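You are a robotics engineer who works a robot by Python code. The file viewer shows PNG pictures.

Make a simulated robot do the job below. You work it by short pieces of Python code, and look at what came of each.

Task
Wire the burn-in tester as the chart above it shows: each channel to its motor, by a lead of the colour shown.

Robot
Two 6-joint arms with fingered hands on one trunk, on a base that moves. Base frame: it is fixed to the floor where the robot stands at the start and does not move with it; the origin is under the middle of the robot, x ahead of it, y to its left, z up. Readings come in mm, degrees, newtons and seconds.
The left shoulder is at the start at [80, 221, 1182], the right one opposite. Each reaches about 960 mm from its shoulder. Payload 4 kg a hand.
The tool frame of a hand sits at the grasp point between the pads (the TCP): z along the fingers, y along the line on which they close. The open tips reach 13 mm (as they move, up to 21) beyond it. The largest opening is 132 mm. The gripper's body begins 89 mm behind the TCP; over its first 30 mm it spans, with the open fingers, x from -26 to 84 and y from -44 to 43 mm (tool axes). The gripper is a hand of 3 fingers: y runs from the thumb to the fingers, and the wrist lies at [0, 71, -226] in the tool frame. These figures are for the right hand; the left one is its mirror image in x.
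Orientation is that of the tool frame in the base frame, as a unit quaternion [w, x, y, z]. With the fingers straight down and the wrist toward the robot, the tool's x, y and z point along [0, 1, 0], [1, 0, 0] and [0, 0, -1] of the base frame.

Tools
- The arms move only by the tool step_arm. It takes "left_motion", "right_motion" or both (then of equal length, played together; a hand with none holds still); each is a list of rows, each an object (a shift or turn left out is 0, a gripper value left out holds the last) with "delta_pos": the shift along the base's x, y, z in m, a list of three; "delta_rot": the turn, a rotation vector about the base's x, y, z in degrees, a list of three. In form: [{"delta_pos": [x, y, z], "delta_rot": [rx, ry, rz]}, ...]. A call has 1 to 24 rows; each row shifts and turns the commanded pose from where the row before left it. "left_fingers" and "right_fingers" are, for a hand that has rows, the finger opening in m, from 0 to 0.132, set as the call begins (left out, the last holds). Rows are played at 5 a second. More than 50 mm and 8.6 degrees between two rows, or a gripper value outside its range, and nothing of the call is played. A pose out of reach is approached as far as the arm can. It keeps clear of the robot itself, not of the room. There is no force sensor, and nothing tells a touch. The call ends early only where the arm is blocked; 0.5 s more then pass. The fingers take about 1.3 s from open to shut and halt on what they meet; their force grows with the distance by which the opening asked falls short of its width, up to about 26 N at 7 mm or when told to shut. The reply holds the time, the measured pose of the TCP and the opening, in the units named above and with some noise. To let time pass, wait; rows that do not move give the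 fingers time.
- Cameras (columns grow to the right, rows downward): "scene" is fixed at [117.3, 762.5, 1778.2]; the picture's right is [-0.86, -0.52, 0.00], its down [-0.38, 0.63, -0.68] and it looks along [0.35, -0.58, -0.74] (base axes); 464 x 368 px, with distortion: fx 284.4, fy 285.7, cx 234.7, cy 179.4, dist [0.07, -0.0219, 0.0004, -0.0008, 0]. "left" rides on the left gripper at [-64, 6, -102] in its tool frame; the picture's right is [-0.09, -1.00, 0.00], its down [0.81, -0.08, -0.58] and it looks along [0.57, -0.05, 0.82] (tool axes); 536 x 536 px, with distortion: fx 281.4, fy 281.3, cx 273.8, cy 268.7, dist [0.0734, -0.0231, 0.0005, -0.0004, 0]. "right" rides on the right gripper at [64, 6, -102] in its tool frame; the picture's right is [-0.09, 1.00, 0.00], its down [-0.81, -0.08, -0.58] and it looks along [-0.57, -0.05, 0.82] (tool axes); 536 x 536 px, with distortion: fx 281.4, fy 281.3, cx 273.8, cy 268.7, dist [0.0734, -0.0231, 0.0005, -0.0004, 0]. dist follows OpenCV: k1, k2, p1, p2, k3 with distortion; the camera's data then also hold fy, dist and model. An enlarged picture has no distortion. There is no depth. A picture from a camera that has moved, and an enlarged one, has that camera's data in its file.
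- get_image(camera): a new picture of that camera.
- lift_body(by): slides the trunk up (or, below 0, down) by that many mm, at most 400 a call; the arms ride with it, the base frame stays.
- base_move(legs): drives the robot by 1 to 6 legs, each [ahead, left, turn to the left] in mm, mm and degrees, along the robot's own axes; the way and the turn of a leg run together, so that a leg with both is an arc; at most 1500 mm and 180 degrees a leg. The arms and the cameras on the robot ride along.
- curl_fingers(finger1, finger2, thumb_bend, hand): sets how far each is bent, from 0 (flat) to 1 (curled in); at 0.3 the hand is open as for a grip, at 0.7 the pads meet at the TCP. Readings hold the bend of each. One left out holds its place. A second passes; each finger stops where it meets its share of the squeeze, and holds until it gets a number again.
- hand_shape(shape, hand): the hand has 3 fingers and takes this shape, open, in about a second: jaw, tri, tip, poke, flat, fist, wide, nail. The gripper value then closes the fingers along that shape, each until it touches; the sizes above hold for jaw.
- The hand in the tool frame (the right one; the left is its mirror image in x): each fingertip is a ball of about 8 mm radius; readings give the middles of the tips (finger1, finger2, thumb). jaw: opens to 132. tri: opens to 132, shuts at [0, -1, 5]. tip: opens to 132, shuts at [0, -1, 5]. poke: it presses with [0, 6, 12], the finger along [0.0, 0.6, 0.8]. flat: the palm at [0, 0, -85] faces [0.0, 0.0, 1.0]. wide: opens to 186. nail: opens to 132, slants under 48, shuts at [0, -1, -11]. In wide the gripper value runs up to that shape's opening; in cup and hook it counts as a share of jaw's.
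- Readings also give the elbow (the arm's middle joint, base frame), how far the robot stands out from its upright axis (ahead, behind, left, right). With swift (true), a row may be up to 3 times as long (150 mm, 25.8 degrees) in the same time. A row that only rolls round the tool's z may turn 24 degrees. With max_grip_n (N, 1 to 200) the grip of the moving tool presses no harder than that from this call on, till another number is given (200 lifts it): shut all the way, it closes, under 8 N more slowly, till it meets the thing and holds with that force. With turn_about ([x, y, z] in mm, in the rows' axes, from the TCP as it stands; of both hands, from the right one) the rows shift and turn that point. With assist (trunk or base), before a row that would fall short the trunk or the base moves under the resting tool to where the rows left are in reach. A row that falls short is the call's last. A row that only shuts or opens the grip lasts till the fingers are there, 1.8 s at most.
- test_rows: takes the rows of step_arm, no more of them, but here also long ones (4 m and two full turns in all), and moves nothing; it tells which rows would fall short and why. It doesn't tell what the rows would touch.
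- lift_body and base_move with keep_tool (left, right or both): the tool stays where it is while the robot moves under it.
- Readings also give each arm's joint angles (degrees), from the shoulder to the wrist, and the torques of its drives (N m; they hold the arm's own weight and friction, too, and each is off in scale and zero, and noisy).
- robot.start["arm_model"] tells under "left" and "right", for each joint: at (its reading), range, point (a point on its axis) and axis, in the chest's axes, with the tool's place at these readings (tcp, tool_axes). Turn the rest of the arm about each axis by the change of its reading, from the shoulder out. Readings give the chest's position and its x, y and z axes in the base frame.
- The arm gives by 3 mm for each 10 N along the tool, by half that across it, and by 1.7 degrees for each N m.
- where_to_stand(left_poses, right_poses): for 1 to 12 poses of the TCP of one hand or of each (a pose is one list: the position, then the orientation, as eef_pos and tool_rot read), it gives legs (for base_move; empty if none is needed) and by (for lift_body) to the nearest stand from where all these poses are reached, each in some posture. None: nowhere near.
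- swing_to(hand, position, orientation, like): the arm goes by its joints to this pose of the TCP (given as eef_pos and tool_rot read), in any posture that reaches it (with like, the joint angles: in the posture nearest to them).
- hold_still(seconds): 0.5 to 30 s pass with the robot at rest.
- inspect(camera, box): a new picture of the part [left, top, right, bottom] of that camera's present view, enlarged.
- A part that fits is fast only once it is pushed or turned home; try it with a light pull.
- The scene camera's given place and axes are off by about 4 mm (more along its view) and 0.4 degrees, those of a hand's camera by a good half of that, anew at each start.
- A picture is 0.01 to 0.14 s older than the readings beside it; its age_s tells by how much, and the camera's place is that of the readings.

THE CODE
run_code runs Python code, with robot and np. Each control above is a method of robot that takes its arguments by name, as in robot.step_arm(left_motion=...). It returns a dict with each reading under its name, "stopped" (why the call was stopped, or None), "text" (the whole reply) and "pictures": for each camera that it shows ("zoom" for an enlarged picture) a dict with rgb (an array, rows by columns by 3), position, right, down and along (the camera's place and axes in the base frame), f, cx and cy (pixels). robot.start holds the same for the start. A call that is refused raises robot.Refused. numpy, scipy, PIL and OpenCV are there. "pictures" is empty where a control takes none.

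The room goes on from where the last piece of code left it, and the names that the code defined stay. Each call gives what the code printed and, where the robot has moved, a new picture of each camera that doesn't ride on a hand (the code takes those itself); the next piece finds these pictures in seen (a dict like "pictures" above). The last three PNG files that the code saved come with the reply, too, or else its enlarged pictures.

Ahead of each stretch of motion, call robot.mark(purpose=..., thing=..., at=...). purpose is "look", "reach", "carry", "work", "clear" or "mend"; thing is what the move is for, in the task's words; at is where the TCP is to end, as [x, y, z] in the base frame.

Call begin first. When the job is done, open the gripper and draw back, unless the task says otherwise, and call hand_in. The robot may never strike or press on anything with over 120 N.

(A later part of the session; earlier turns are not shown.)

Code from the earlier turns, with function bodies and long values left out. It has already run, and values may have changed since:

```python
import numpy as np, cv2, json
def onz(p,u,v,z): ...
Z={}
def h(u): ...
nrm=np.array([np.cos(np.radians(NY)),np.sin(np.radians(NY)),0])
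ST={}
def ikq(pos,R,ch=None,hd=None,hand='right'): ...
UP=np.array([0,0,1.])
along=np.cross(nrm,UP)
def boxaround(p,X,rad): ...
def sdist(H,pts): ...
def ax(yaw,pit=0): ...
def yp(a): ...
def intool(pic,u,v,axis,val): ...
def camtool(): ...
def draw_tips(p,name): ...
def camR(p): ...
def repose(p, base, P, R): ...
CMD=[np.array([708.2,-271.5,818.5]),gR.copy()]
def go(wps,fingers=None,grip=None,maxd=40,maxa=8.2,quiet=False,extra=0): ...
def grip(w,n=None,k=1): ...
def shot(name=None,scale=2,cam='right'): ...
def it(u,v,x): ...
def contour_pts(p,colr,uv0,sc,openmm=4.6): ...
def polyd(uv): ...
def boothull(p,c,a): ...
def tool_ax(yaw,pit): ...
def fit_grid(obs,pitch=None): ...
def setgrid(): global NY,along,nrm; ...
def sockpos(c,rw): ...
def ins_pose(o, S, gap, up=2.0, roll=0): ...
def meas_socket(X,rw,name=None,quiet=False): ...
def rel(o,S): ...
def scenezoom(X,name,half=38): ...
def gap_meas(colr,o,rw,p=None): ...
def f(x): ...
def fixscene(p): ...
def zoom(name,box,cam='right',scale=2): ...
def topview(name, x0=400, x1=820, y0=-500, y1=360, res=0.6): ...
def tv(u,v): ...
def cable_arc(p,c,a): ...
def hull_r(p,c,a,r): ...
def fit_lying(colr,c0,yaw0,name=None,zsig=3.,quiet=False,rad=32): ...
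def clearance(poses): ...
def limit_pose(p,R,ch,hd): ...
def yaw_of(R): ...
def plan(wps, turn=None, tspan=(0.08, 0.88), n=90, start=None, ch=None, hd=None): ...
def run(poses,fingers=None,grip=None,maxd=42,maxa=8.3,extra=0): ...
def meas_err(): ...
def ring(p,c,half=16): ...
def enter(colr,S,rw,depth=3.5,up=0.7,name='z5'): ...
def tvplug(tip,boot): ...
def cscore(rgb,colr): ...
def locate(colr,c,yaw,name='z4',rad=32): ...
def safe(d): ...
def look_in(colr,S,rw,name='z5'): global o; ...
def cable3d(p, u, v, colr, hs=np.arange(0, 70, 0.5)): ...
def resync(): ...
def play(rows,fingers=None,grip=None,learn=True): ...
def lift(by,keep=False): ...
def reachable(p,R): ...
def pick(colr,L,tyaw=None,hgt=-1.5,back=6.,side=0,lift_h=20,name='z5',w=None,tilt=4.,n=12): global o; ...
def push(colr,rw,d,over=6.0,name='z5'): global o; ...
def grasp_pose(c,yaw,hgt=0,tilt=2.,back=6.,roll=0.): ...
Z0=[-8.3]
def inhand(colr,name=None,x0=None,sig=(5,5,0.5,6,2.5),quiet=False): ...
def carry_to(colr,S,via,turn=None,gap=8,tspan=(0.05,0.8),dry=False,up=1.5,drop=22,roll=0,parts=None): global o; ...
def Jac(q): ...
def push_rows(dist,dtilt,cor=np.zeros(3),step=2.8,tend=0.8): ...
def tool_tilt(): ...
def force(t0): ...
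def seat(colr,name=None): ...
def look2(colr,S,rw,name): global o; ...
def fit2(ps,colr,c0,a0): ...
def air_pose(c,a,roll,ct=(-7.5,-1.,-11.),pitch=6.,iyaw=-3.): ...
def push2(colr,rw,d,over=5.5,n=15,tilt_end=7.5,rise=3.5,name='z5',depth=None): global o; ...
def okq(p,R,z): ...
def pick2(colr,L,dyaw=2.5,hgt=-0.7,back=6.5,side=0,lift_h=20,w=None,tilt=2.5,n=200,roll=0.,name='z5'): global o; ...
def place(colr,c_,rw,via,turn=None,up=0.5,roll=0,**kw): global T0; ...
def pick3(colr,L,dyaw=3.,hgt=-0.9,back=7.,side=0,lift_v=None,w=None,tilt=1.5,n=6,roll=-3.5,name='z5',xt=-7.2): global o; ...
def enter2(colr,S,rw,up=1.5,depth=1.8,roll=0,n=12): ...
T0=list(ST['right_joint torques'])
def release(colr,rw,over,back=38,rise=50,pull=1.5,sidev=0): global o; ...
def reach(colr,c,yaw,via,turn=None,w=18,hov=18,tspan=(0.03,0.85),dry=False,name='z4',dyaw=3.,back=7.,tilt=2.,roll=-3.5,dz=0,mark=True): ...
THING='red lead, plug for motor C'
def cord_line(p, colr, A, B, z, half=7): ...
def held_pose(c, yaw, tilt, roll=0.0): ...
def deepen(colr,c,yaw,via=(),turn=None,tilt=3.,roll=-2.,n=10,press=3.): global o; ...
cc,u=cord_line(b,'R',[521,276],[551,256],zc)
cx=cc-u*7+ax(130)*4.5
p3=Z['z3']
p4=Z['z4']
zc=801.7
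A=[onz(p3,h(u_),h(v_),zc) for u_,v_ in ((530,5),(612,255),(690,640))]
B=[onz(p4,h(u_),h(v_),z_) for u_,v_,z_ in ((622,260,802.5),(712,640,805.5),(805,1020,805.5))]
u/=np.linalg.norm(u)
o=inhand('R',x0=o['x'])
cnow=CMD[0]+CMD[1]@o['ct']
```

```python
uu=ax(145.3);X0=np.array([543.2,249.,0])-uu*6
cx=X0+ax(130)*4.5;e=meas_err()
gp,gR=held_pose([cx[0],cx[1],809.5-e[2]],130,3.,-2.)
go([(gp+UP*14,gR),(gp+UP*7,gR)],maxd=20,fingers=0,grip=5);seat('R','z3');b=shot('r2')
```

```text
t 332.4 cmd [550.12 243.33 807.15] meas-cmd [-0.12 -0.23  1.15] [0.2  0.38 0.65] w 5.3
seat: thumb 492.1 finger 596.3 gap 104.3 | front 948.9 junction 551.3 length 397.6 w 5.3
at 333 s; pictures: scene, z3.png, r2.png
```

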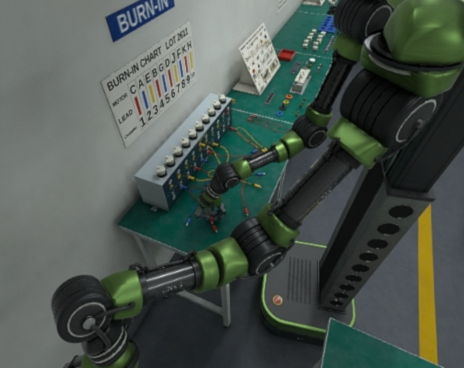

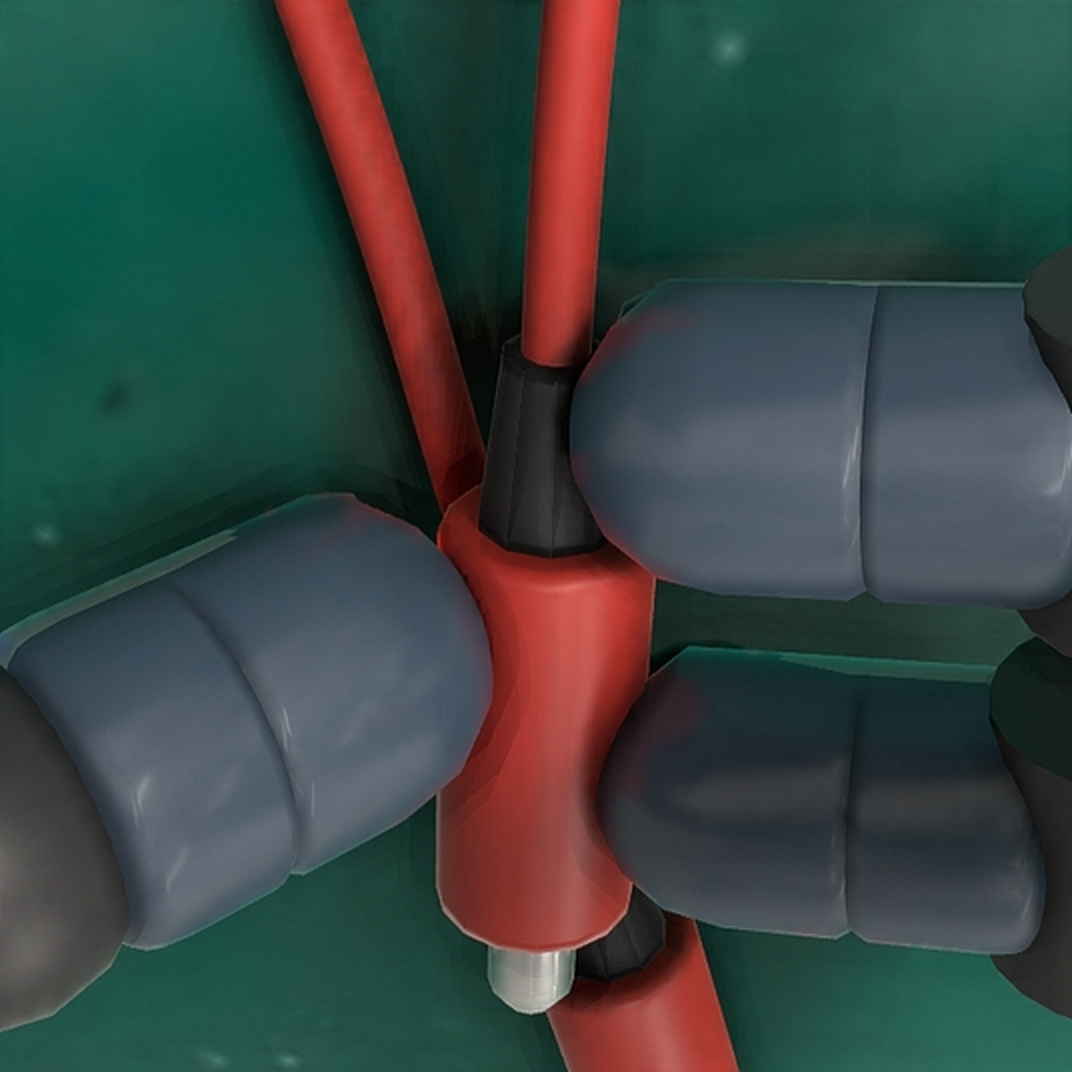

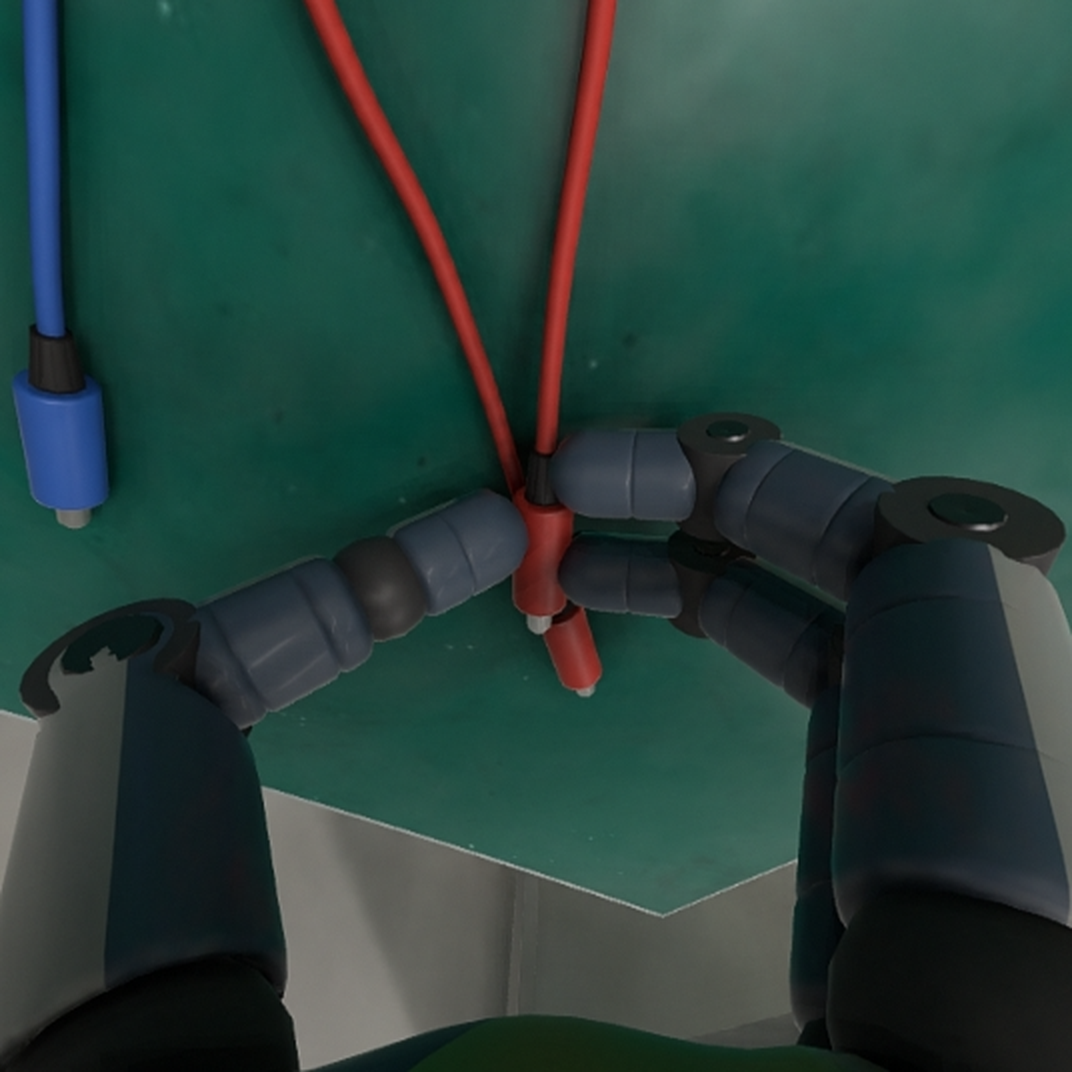

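```python
p3=Z['z3'];e=meas_err();zc=801.7-e[2];cnow=CMD[0]+CMD[1]@o['ct']
A=np.array([onz(p3,h(u_),h(v_),z_-e[2]) for u_,v_,z_ in ((313,3,801.7),(410,325,801.9),(463,480,802.3),(617,955,805.5))])
al=(A-cnow)@ax(130);lf=(A-cnow)@ax(220);print(al,lf);k=np.polyfit(al,lf,1);off=np.polyval(k,-5.)+0.7;print(off)
tq0=list(ST['right_joint torques']);gp2=gp+ax(220)*off
go([(gp2+UP*3,gR),(gp2-UP*5.5,gR)],maxd=3.5,quiet=True,fingers=0,grip=2.5);print('z',CMD[0][2]+meas_err()[2]);force(tq0);s=seat('R','z3')
```

```text
[-36.32 -17.48  -7.1   30.89] [-14.33  -9.25  -5.98   5.81]
-4.478680337544534
z 797.4797263818267
force fwd 0.8 along -3.9 up -10.5, moment about left 0.11
seat: thumb 464.4 finger 601.6 gap 137.2 | front 964.1 junction 587.4 length 376.7 w 7.6
at 334 s; pictures: scene, z3.png
```

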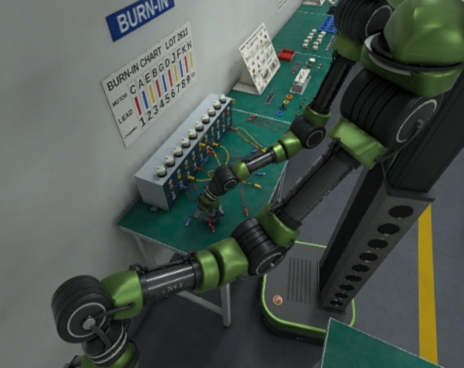

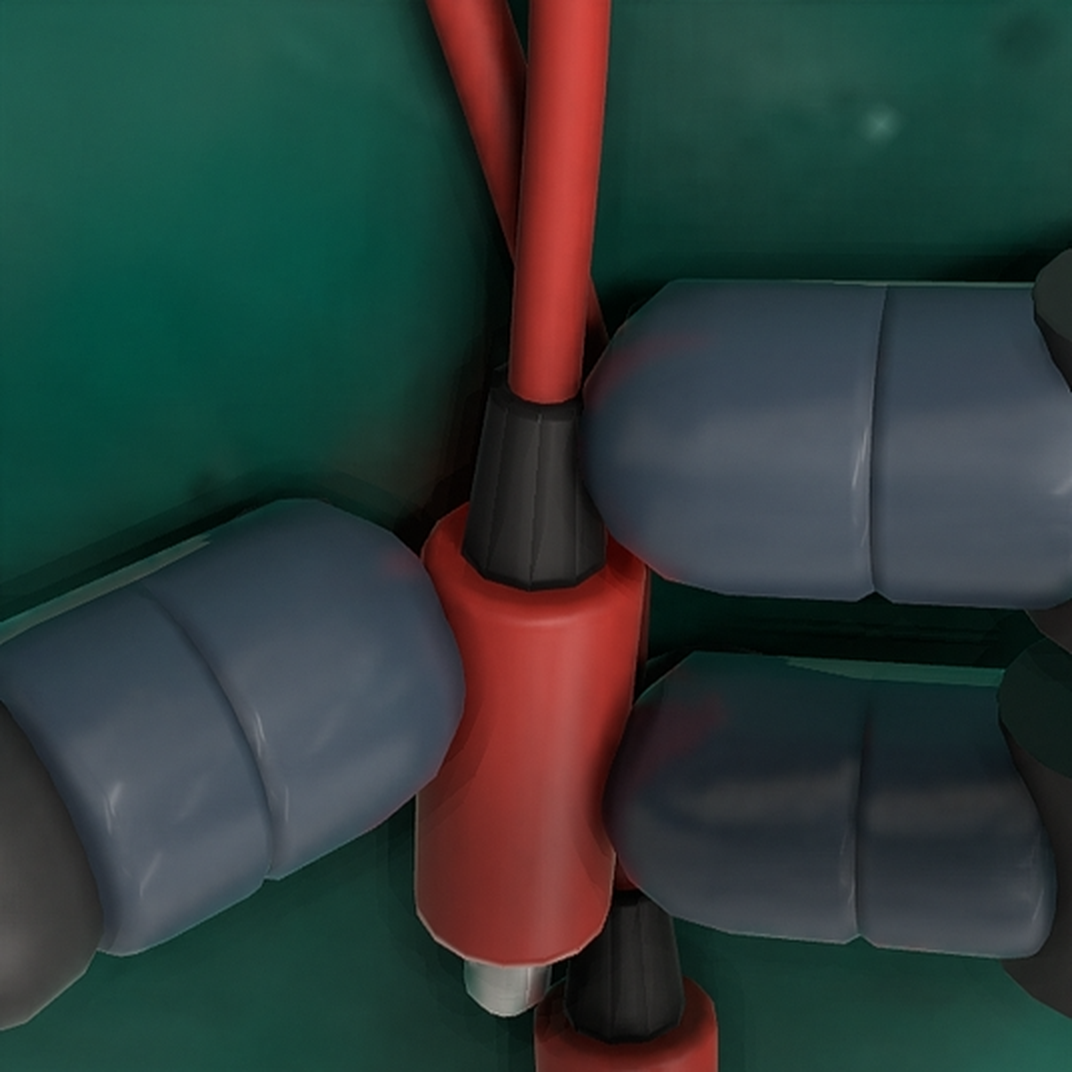

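```python
go([(CMD[0]+UP*24,gR)],maxd=8,quiet=True,fingers=0,grip=7);s=seat('R','z4')
Z0[0]=-9.3;o=inhand('R','z5',x0=[-7.5,-1.5,-9.3,-7,3]);print(ST['right_fingertips'])
```

```text
seat: thumb 488.6 finger 608.5 gap 119.9 | front 951.1 junction 573.9 length 377.3 w 5.5
in hand [-6.9  -1.36 -9.41 -7.91  3.1 ] tip [-28.66  -4.38  -8.23] inl 0.70 n 112
[[12.2, 10.8, -10.4], [-11.5, 10.2, -9.5], [0.4, -11.9, -11.7]]
at 336 s; pictures: scene, z4.png, z5.png
```

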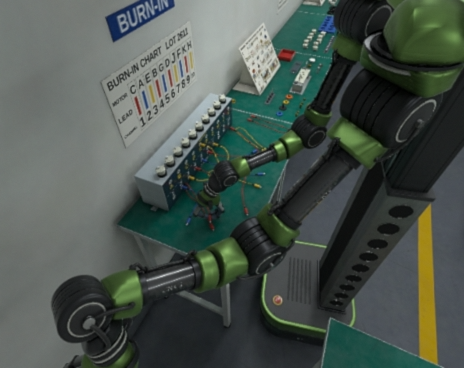

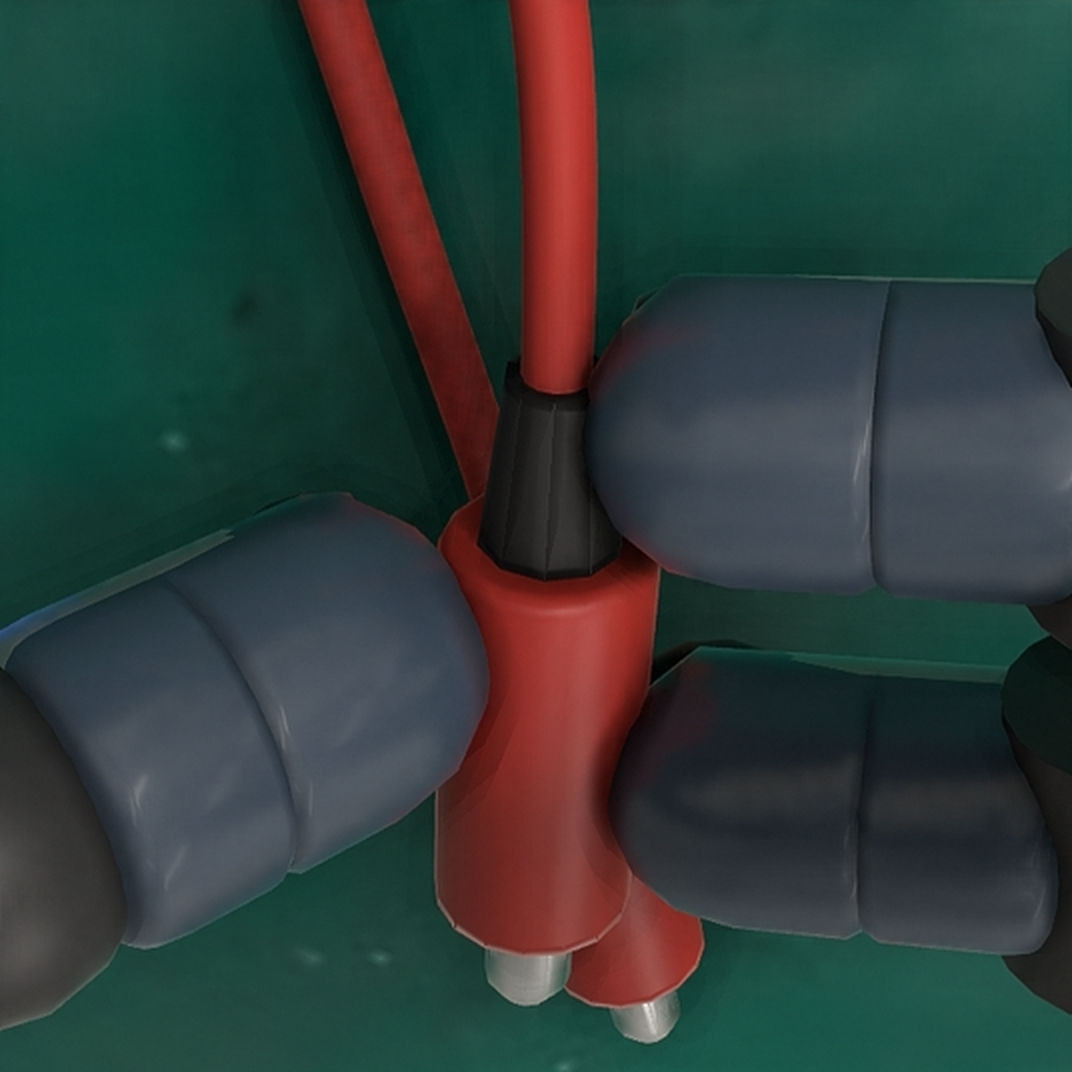

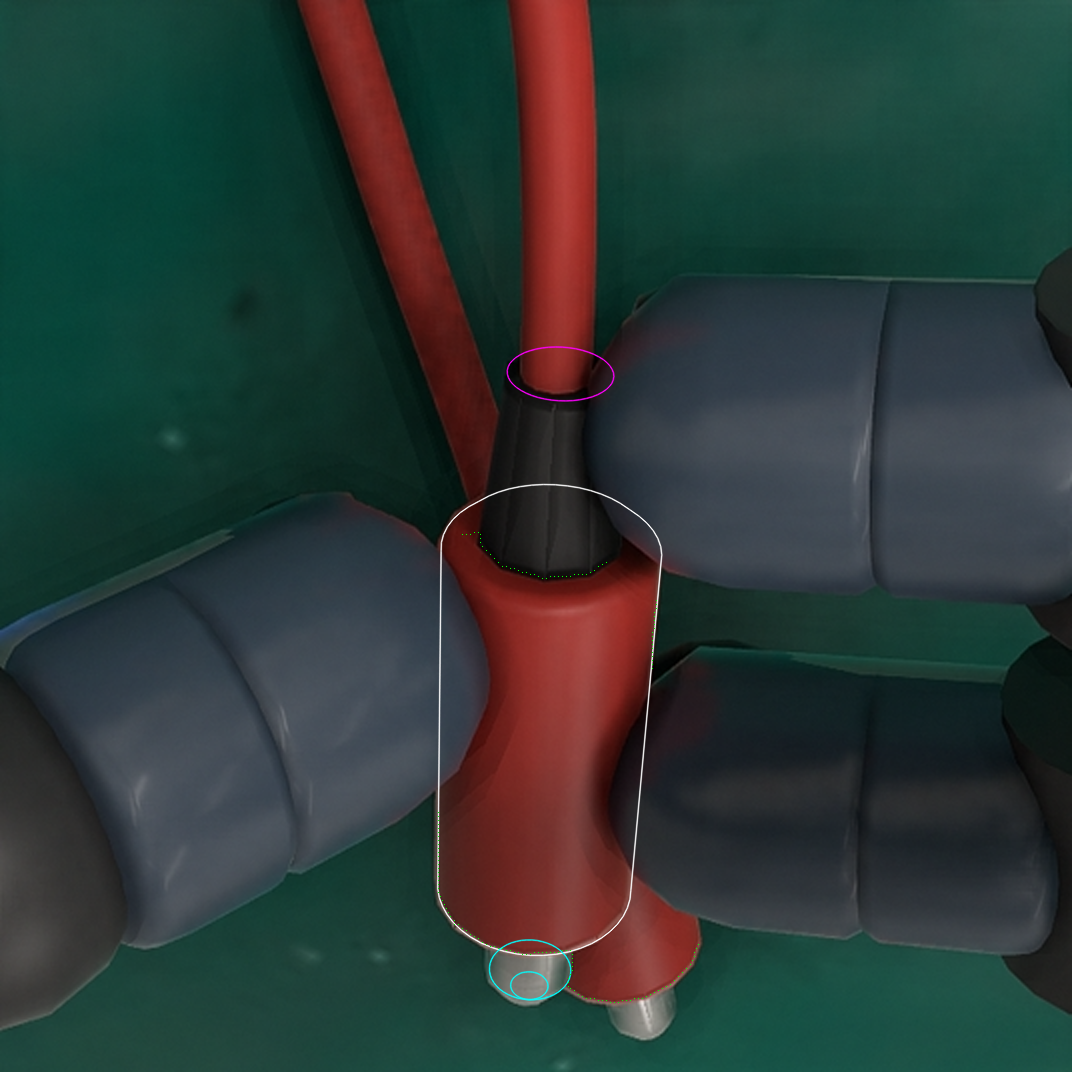

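```python
Z0[0]=-8.3;o['x'][0]=-7.8
def place(colr,c_,rw,via,turn=None,up=0.5,roll=0,off=(0,0,0),n=12,**kw):
    global T0
    S=sockpos(c_,rw)+off[0]*nrm+off[1]*along+off[2]*UP;carry_to(colr,S,via,turn,up=up,gap=8,roll=roll,**kw);T0=list(ST['right_joint torques'])
    S,d=look_in(colr,S,rw,'z2');seat(colr)
    assert safe(d),'check'
    robot.mark(purpose='work',thing=THING,at=ins_pose(o,S,-9,roll=roll)[0].tolist())
    S2,d=enter2(colr,S,rw,up=up,roll=roll,n=n);print('tilt',tool_tilt());seat(colr);return d
d=place('R',3,1,[[565,200,880],[620,145,925]],turn=-125,up=0.5,roll=5,drop=4,off=(-2.3,-0.5,-2),n=10,tspan=(0.05,0.75))
```

```text
in hand [-7.67 -1.44 -8.47 -8.16  2.38] tip [-29.43  -4.56  -7.56] inl 0.68 n 110
plan: turn -122, margin 3 jump 2, most lean 8, end off 0.0, clearance 19, lowest 820 [ -20.   24.   72.  -34. -106.  -71.]
t 340.7 rows 21 [710.07 121.23 925.42] err [-0.74 -0.34  0.35] w 5.5 [ -20.   24.   72.  -35. -105.  -71.] [0.43, 17.64, -0.67, 7.13, -0.47, 0.01, -0.17]
in hand [-7.64 -1.54 -8.48 -8.17  1.56] tip [-29.41  -4.67  -7.89] inl 0.95 n 129
socket moved fwd 0.66 along 0.14 up 2.37  r 9.153 n 530  on plane: along 0.21 up 2.91
tip rel socket: fwd -8.68 along -0.00 up -2.05 axis yaw/pitch 7.5 1.3
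seat: thumb 489.6 finger 605.0 gap 115.4 | front 951.7 junction 571.1 length 380.6 w 5.5
in hand [-7.79 -1.52 -8.5  -8.11  1.94] tip [-29.56  -4.62  -7.76] inl 0.96 n 130
socket moved fwd -0.31 along 1.01 up -0.18  r 9.239 n 469  on plane: along 0.98 up -0.47
tip rel socket: fwd -2.66 along -1.06 up 0.36 axis yaw/pitch 7.7 0.1
seat: thumb 495.5 finger 603.8 gap 108.2 | front 953.2 junction 574.6 length 378.6 w 5.9
in hand [-7.64 -1.53 -8.49 -8.1   2.45] tip [-29.4   -4.63  -7.55] inl 0.95 n 127
socket moved fwd 1.25 along 0.16 up 0.26  r 9.090 n 431  on plane: along 0.29 up 1.44
tip rel socket: fwd 1.65 along -0.29 up -1.66 axis yaw/pitch 7.7 -0.0
tilt 2.43413328419244
seat: thumb 495.3 finger 603.4 gap 108.2 | front 950.8 junction 574.0 length 376.8 w 5.9
at 343 s; pictures: scene, z2.png, z4.png, z3.png
```

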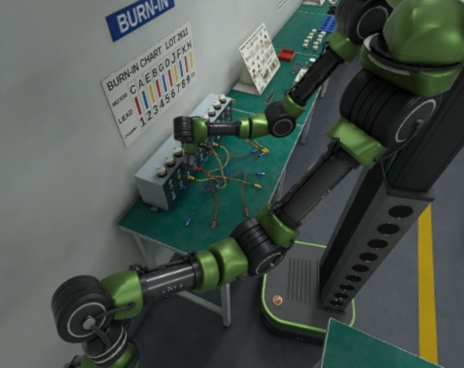

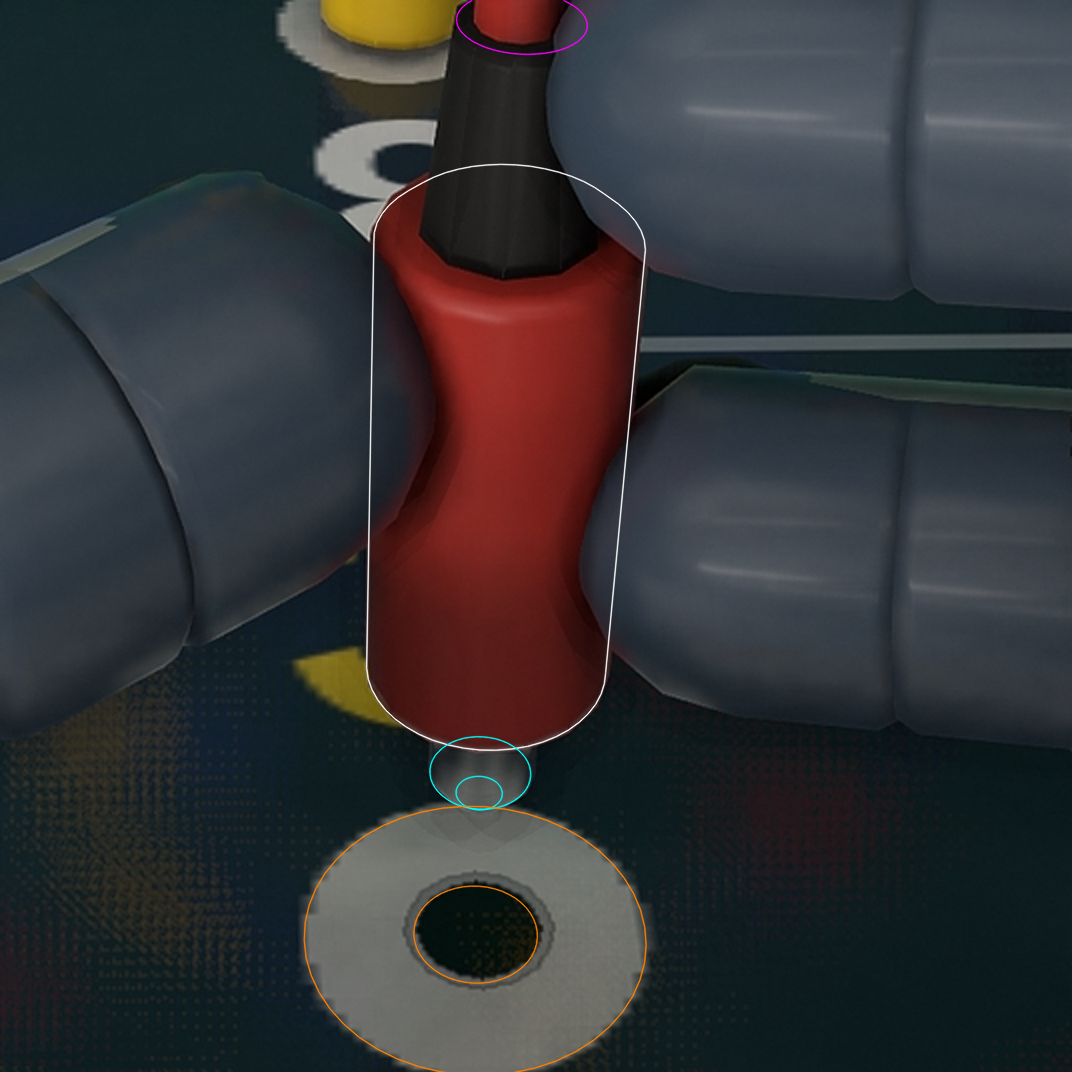

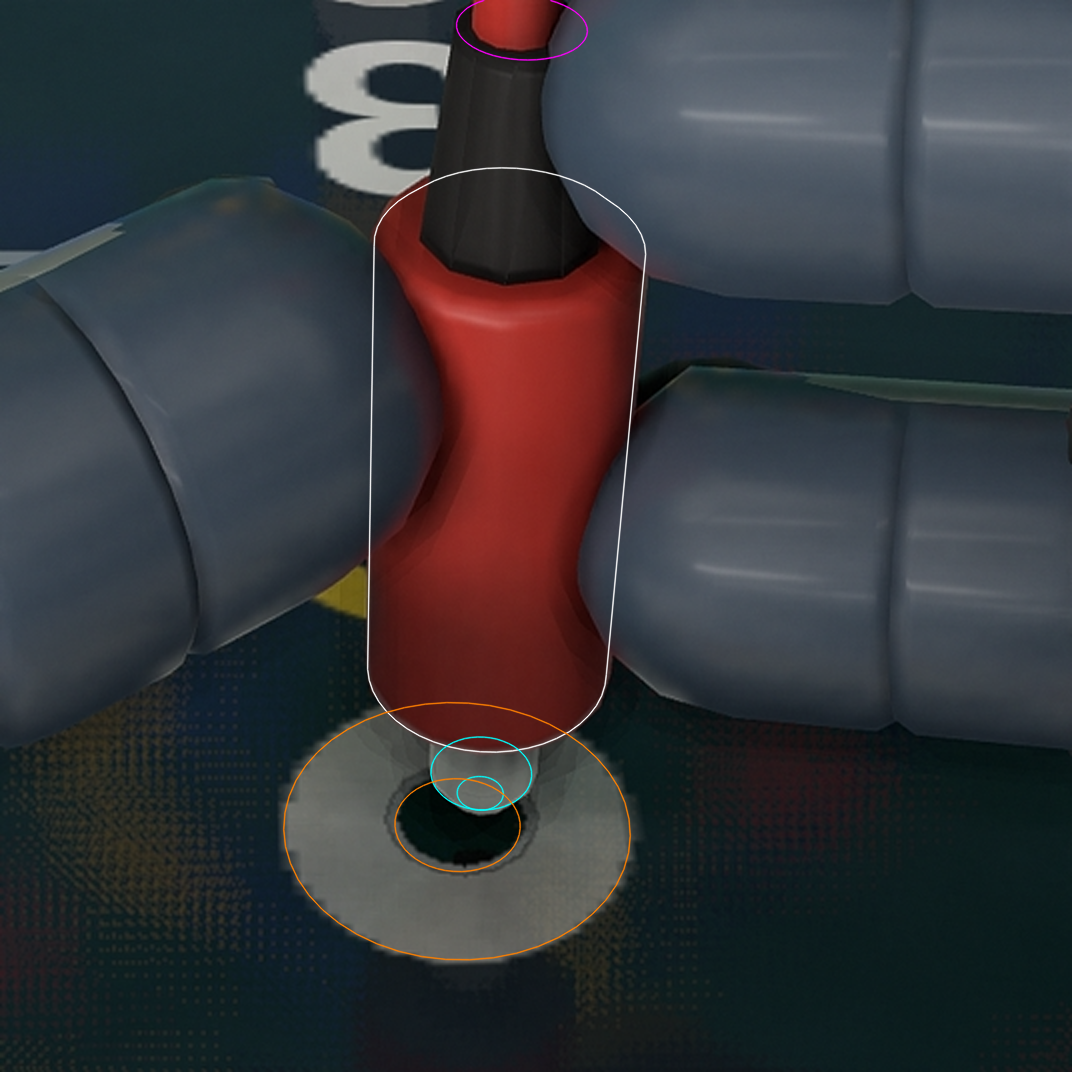

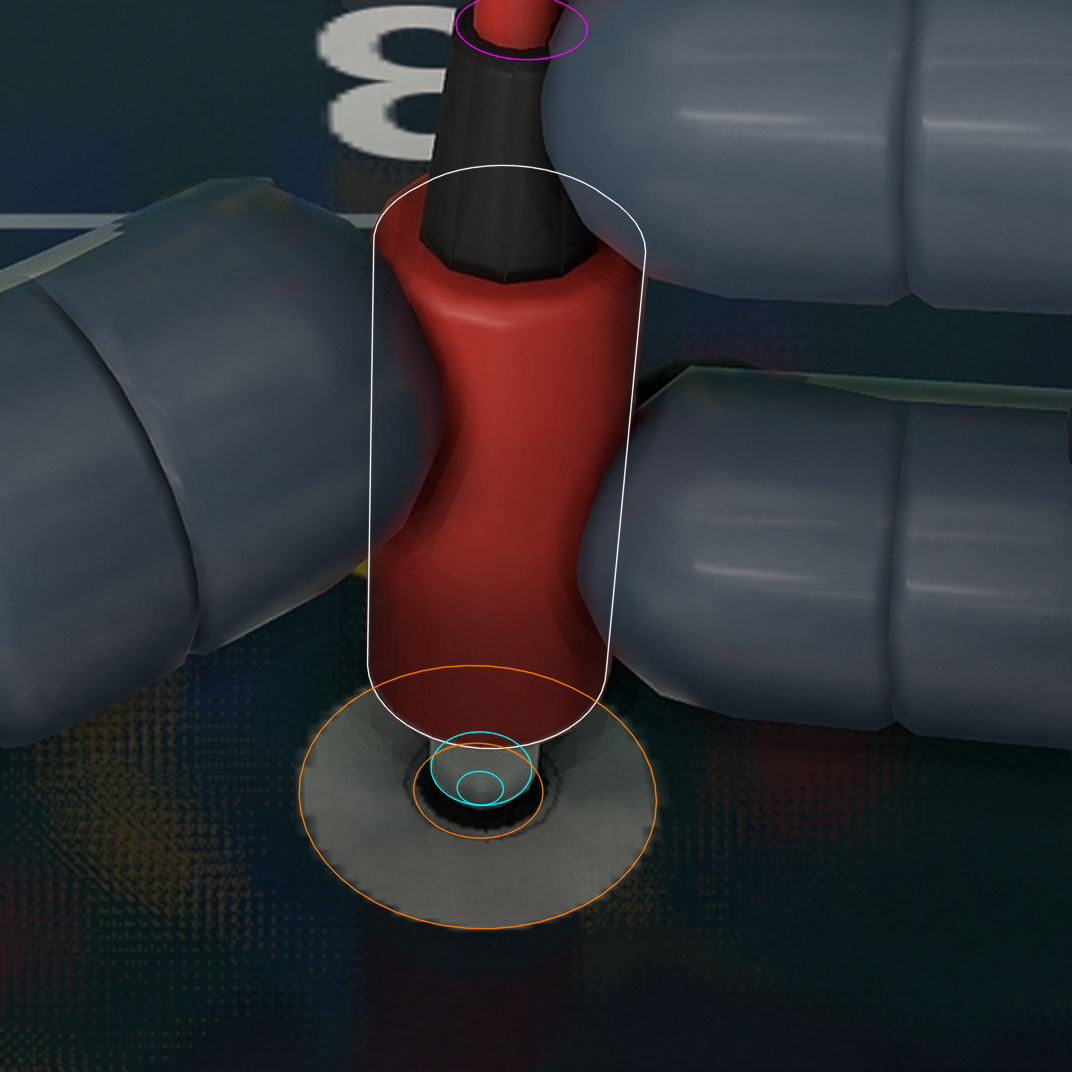

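```python
g,over=push2('R',1,d,n=15,rise=3.2,depth=0.5,tilt_end=6.,over=6.)
```

```text
t 344.5 give 4.0
force fwd 4.5 along 3.2 up 3.4, moment about left -0.80
seat: thumb 527.8 finger 596.1 gap 68.3 | front 896.2 junction 531.1 length 365.1 w 5.2
in hand [-4.21 -0.84 -8.13 -7.45  7.29] tip [-25.85  -3.67  -5.34] inl 0.62 n 95
gap barrel to panel 0.50 mm (edge -0.15, contrast 4.60)
at 344 s; pictures: scene, z5.png
```

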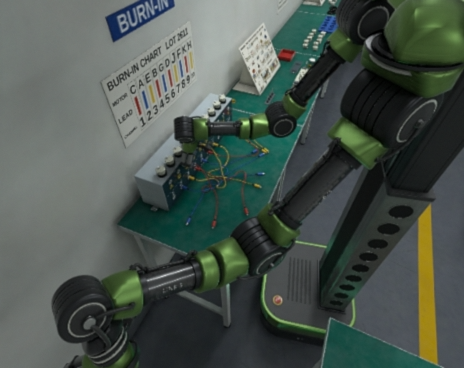

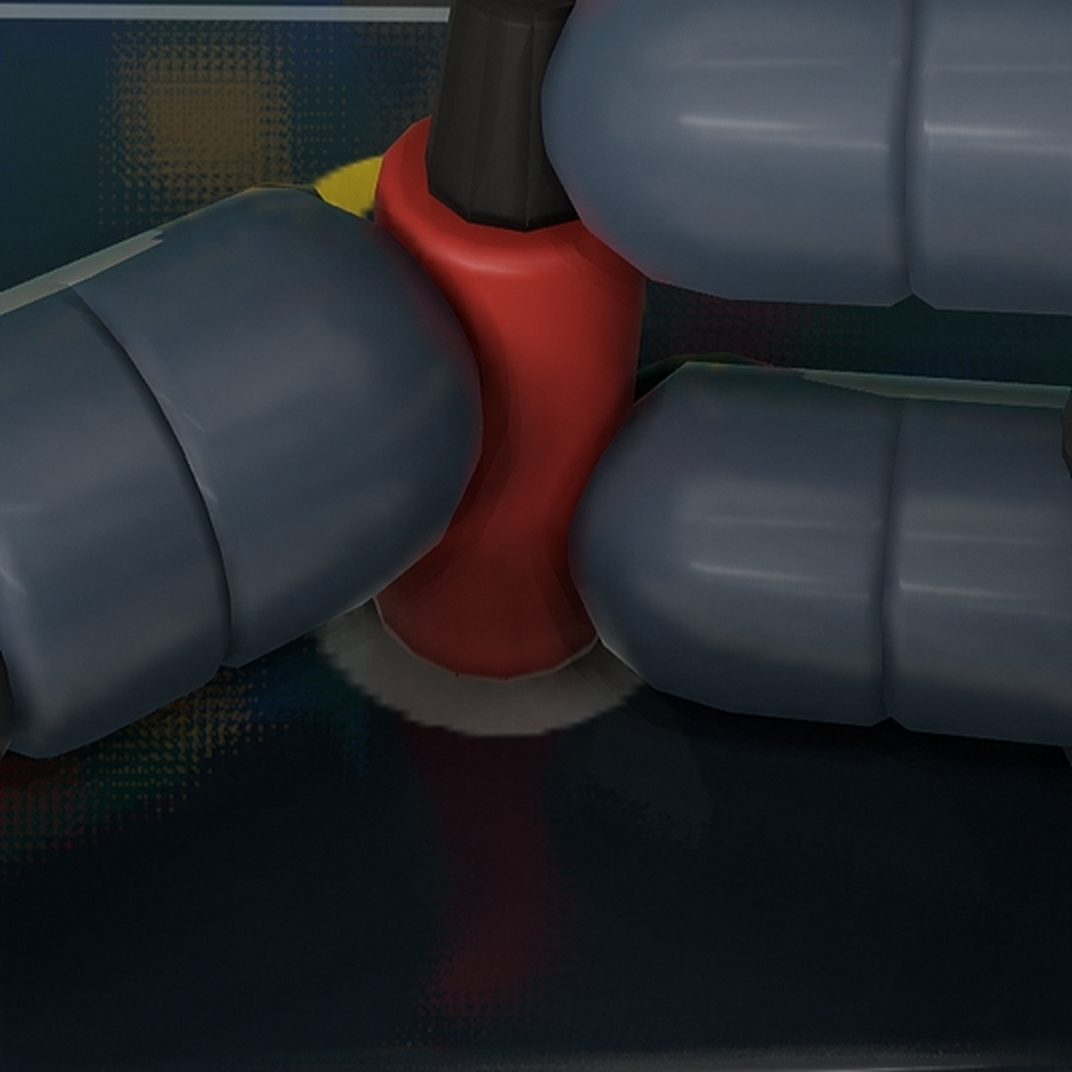

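```python
def finish(colr,rw,c_,over,press=1.5,**kw):
    if press: play([{'delta_pos':(nrm*press/1000).tolist()}]);force(T0);gap_meas(colr,o,rw)
    release(colr,rw,over+press,**kw);b=shot();zoom('z5',boxaround(b,sockpos(c_,rw)-nrm*15,30));topview('top',res=0.55)
finish('R',1,3,3.5,back=35,rise=36)
```

```text
force fwd 14.9 along -1.2 up 0.3, moment about left 0.94
gap barrel to panel 0.50 mm (edge -0.35, contrast 4.95)
force fwd -3.2 along 1.6 up 3.8, moment about left -0.95
gap barrel to panel 0.50 mm (edge -0.00, contrast 4.36)
t 347.6 cmd [695.63 118.49 966.19] meas-cmd [ 0.47  0.11 -0.19] [-0.11 -0.71  0.47] w 21.9
at 348 s; pictures: scene, z5.png, top.png
```

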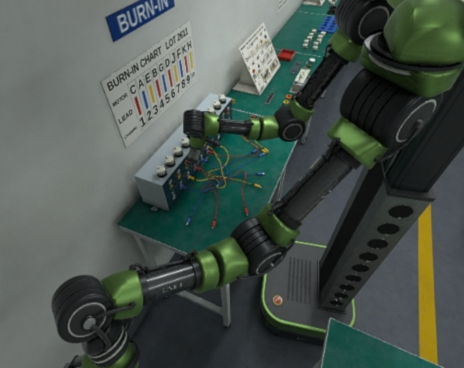

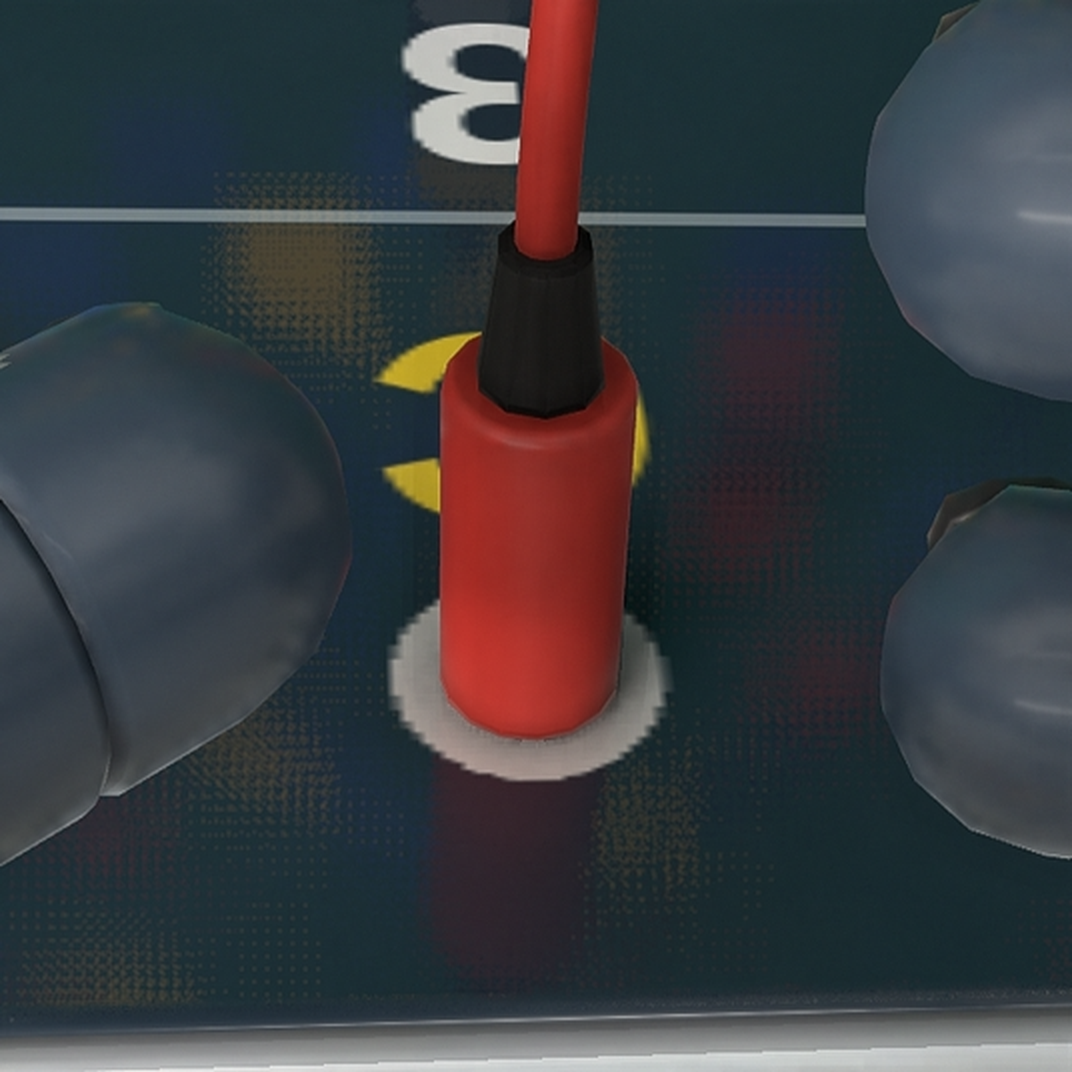

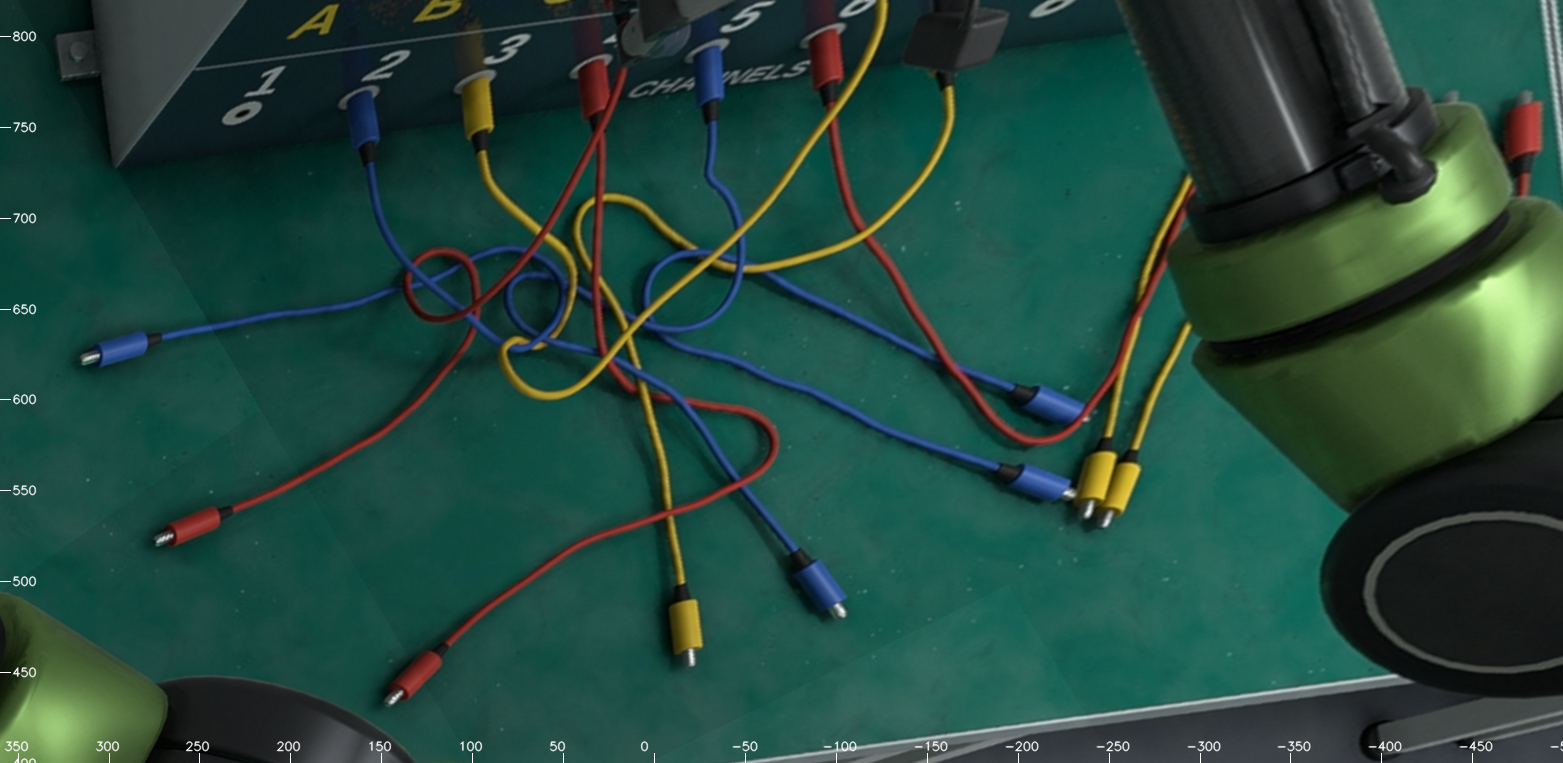

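```python
THING='red lead from channel 4, plug for motor B'
c,yaw=tvplug((386,704),(446,646));print(c,yaw)
L=reach('R',c,yaw,[[590,135,960],[500,130,900]],turn=125,dyaw=3.,tilt=2.5);shot('r2')
```

```text
[448.4  131.56 805.5 ] 134.02897806892088
plan: turn 121, margin 5 jump 2, most lean 10, end off 0.0, clearance 27, lowest 817 [ -40.  -16.   99.  -11.  -41. -160.]
t 351.4 rows 16 cmd [453.4  127.19 815.21] meas-cmd [-0.9   0.01 -1.01] [0.33 0.32 0.78] w 17.3 [ -40.  -16.   99.  -10.  -40. -161.]
lying [447.52 133.32 806.79] yaw 135.1 dr 0.07 inl 0.91 n 240 in tool [-8.11  0.03  8.79]
[-0.87 -0.03 -1.21]
at 351 s; pictures: scene, z4.png, r2.png
```

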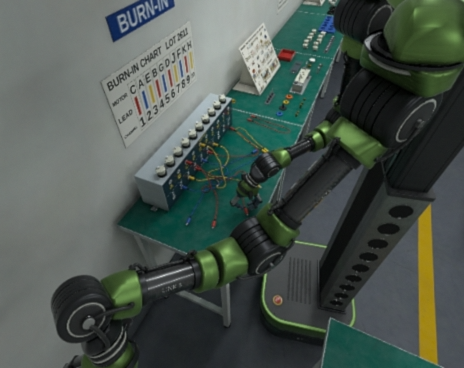

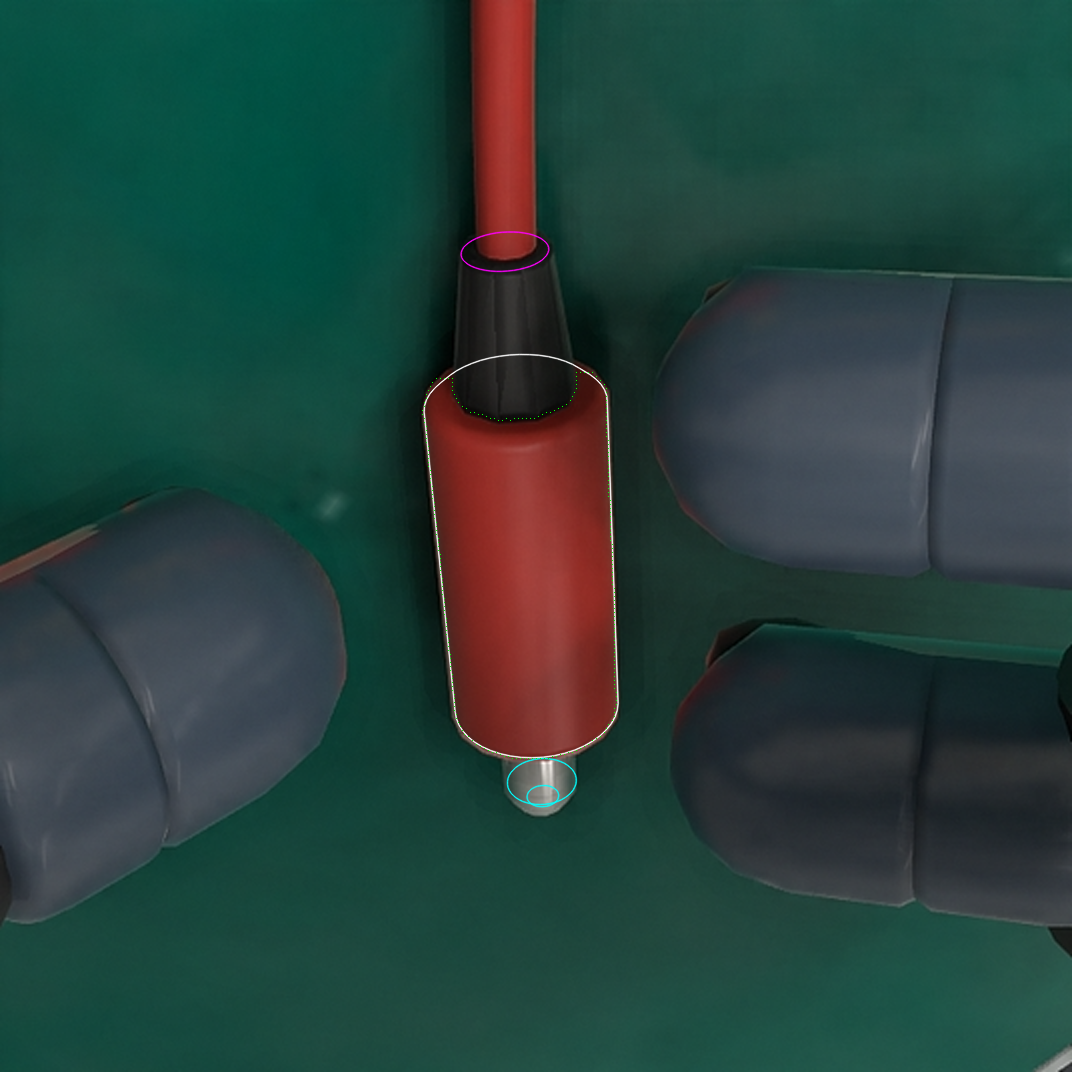

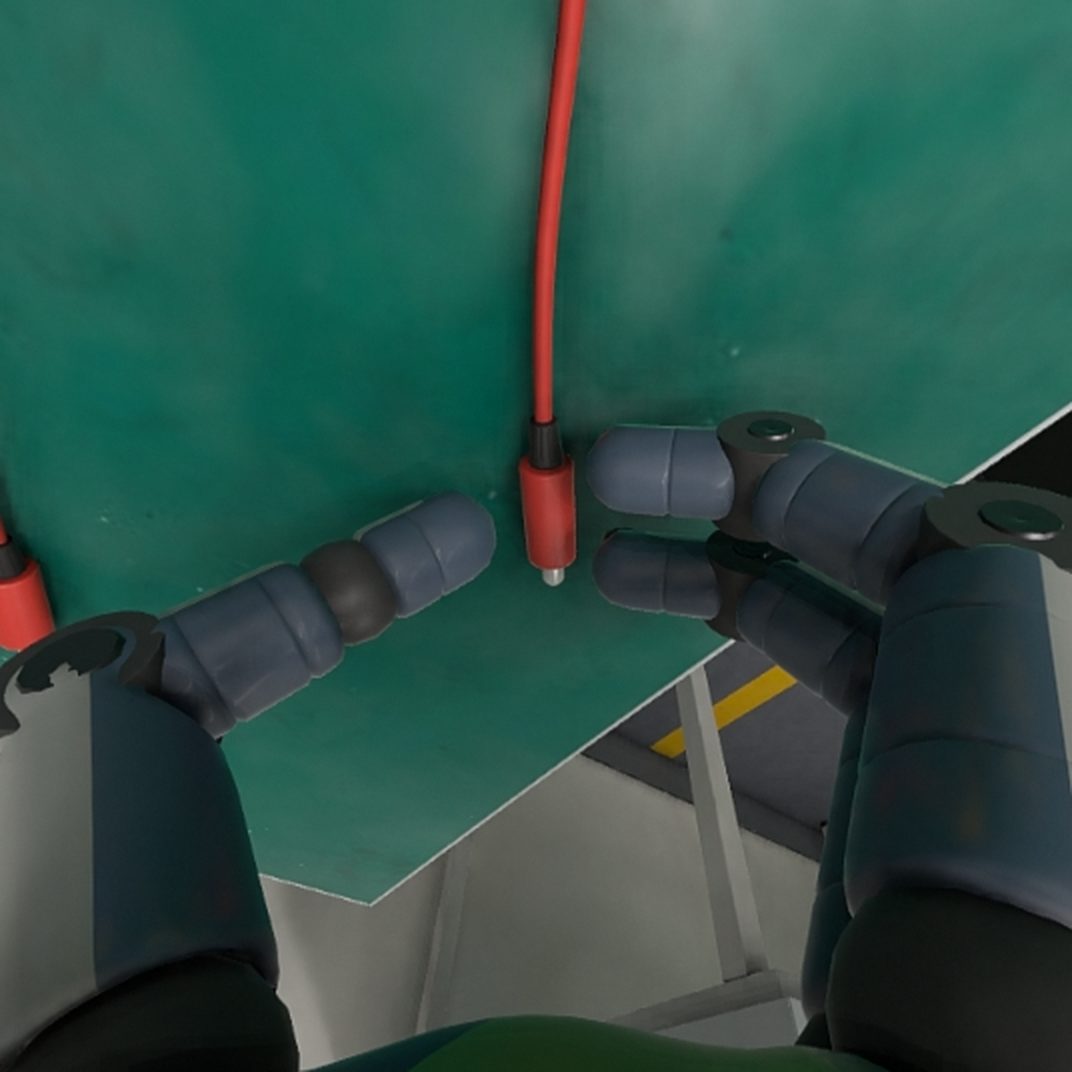

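```python
def overh(s): pass
Z0[0]=-8.4;pick3('R',L,dyaw=3.5,tilt=2.,back=6.2,hgt=-1.8,roll=-3.);print(ST['right_fingertips'])
```

```text
shift [ 0.1 -0.  -0. ]
down: z 798.4 [0.14 0.75 1.68]
force fwd 6.2 along -3.1 up -7.7, moment about left 0.98
t 353.7 w 5.5 [[12.5, 11.8, -9.9], [-12.2, 11.8, -10.0], [-0.4, -12.3, -10.3]] meas-cmd [0.7  0.73 1.21]
seat: thumb 489.3 finger 629.2 gap 139.8 | front 935.2 junction 544.8 length 390.3 w 5.5
in hand [-6.28 -0.64 -8.44 -6.67  1.73] tip [-28.13  -3.19  -7.78] inl 0.91 n 117
seat: thumb 499.9 finger 622.9 gap 123.0 | front 943.5 junction 549.5 length 394.0 w 5.6
in hand [-6.76 -0.65 -8.48 -6.52  0.34] tip [-28.61  -3.15  -8.35] inl 0.93 n 120
[[12.0, 11.4, -10.7], [-12.5, 10.5, -10.0], [-0.3, -11.0, -12.6]]
at 355 s; pictures: scene, z3.png, z5.png
```

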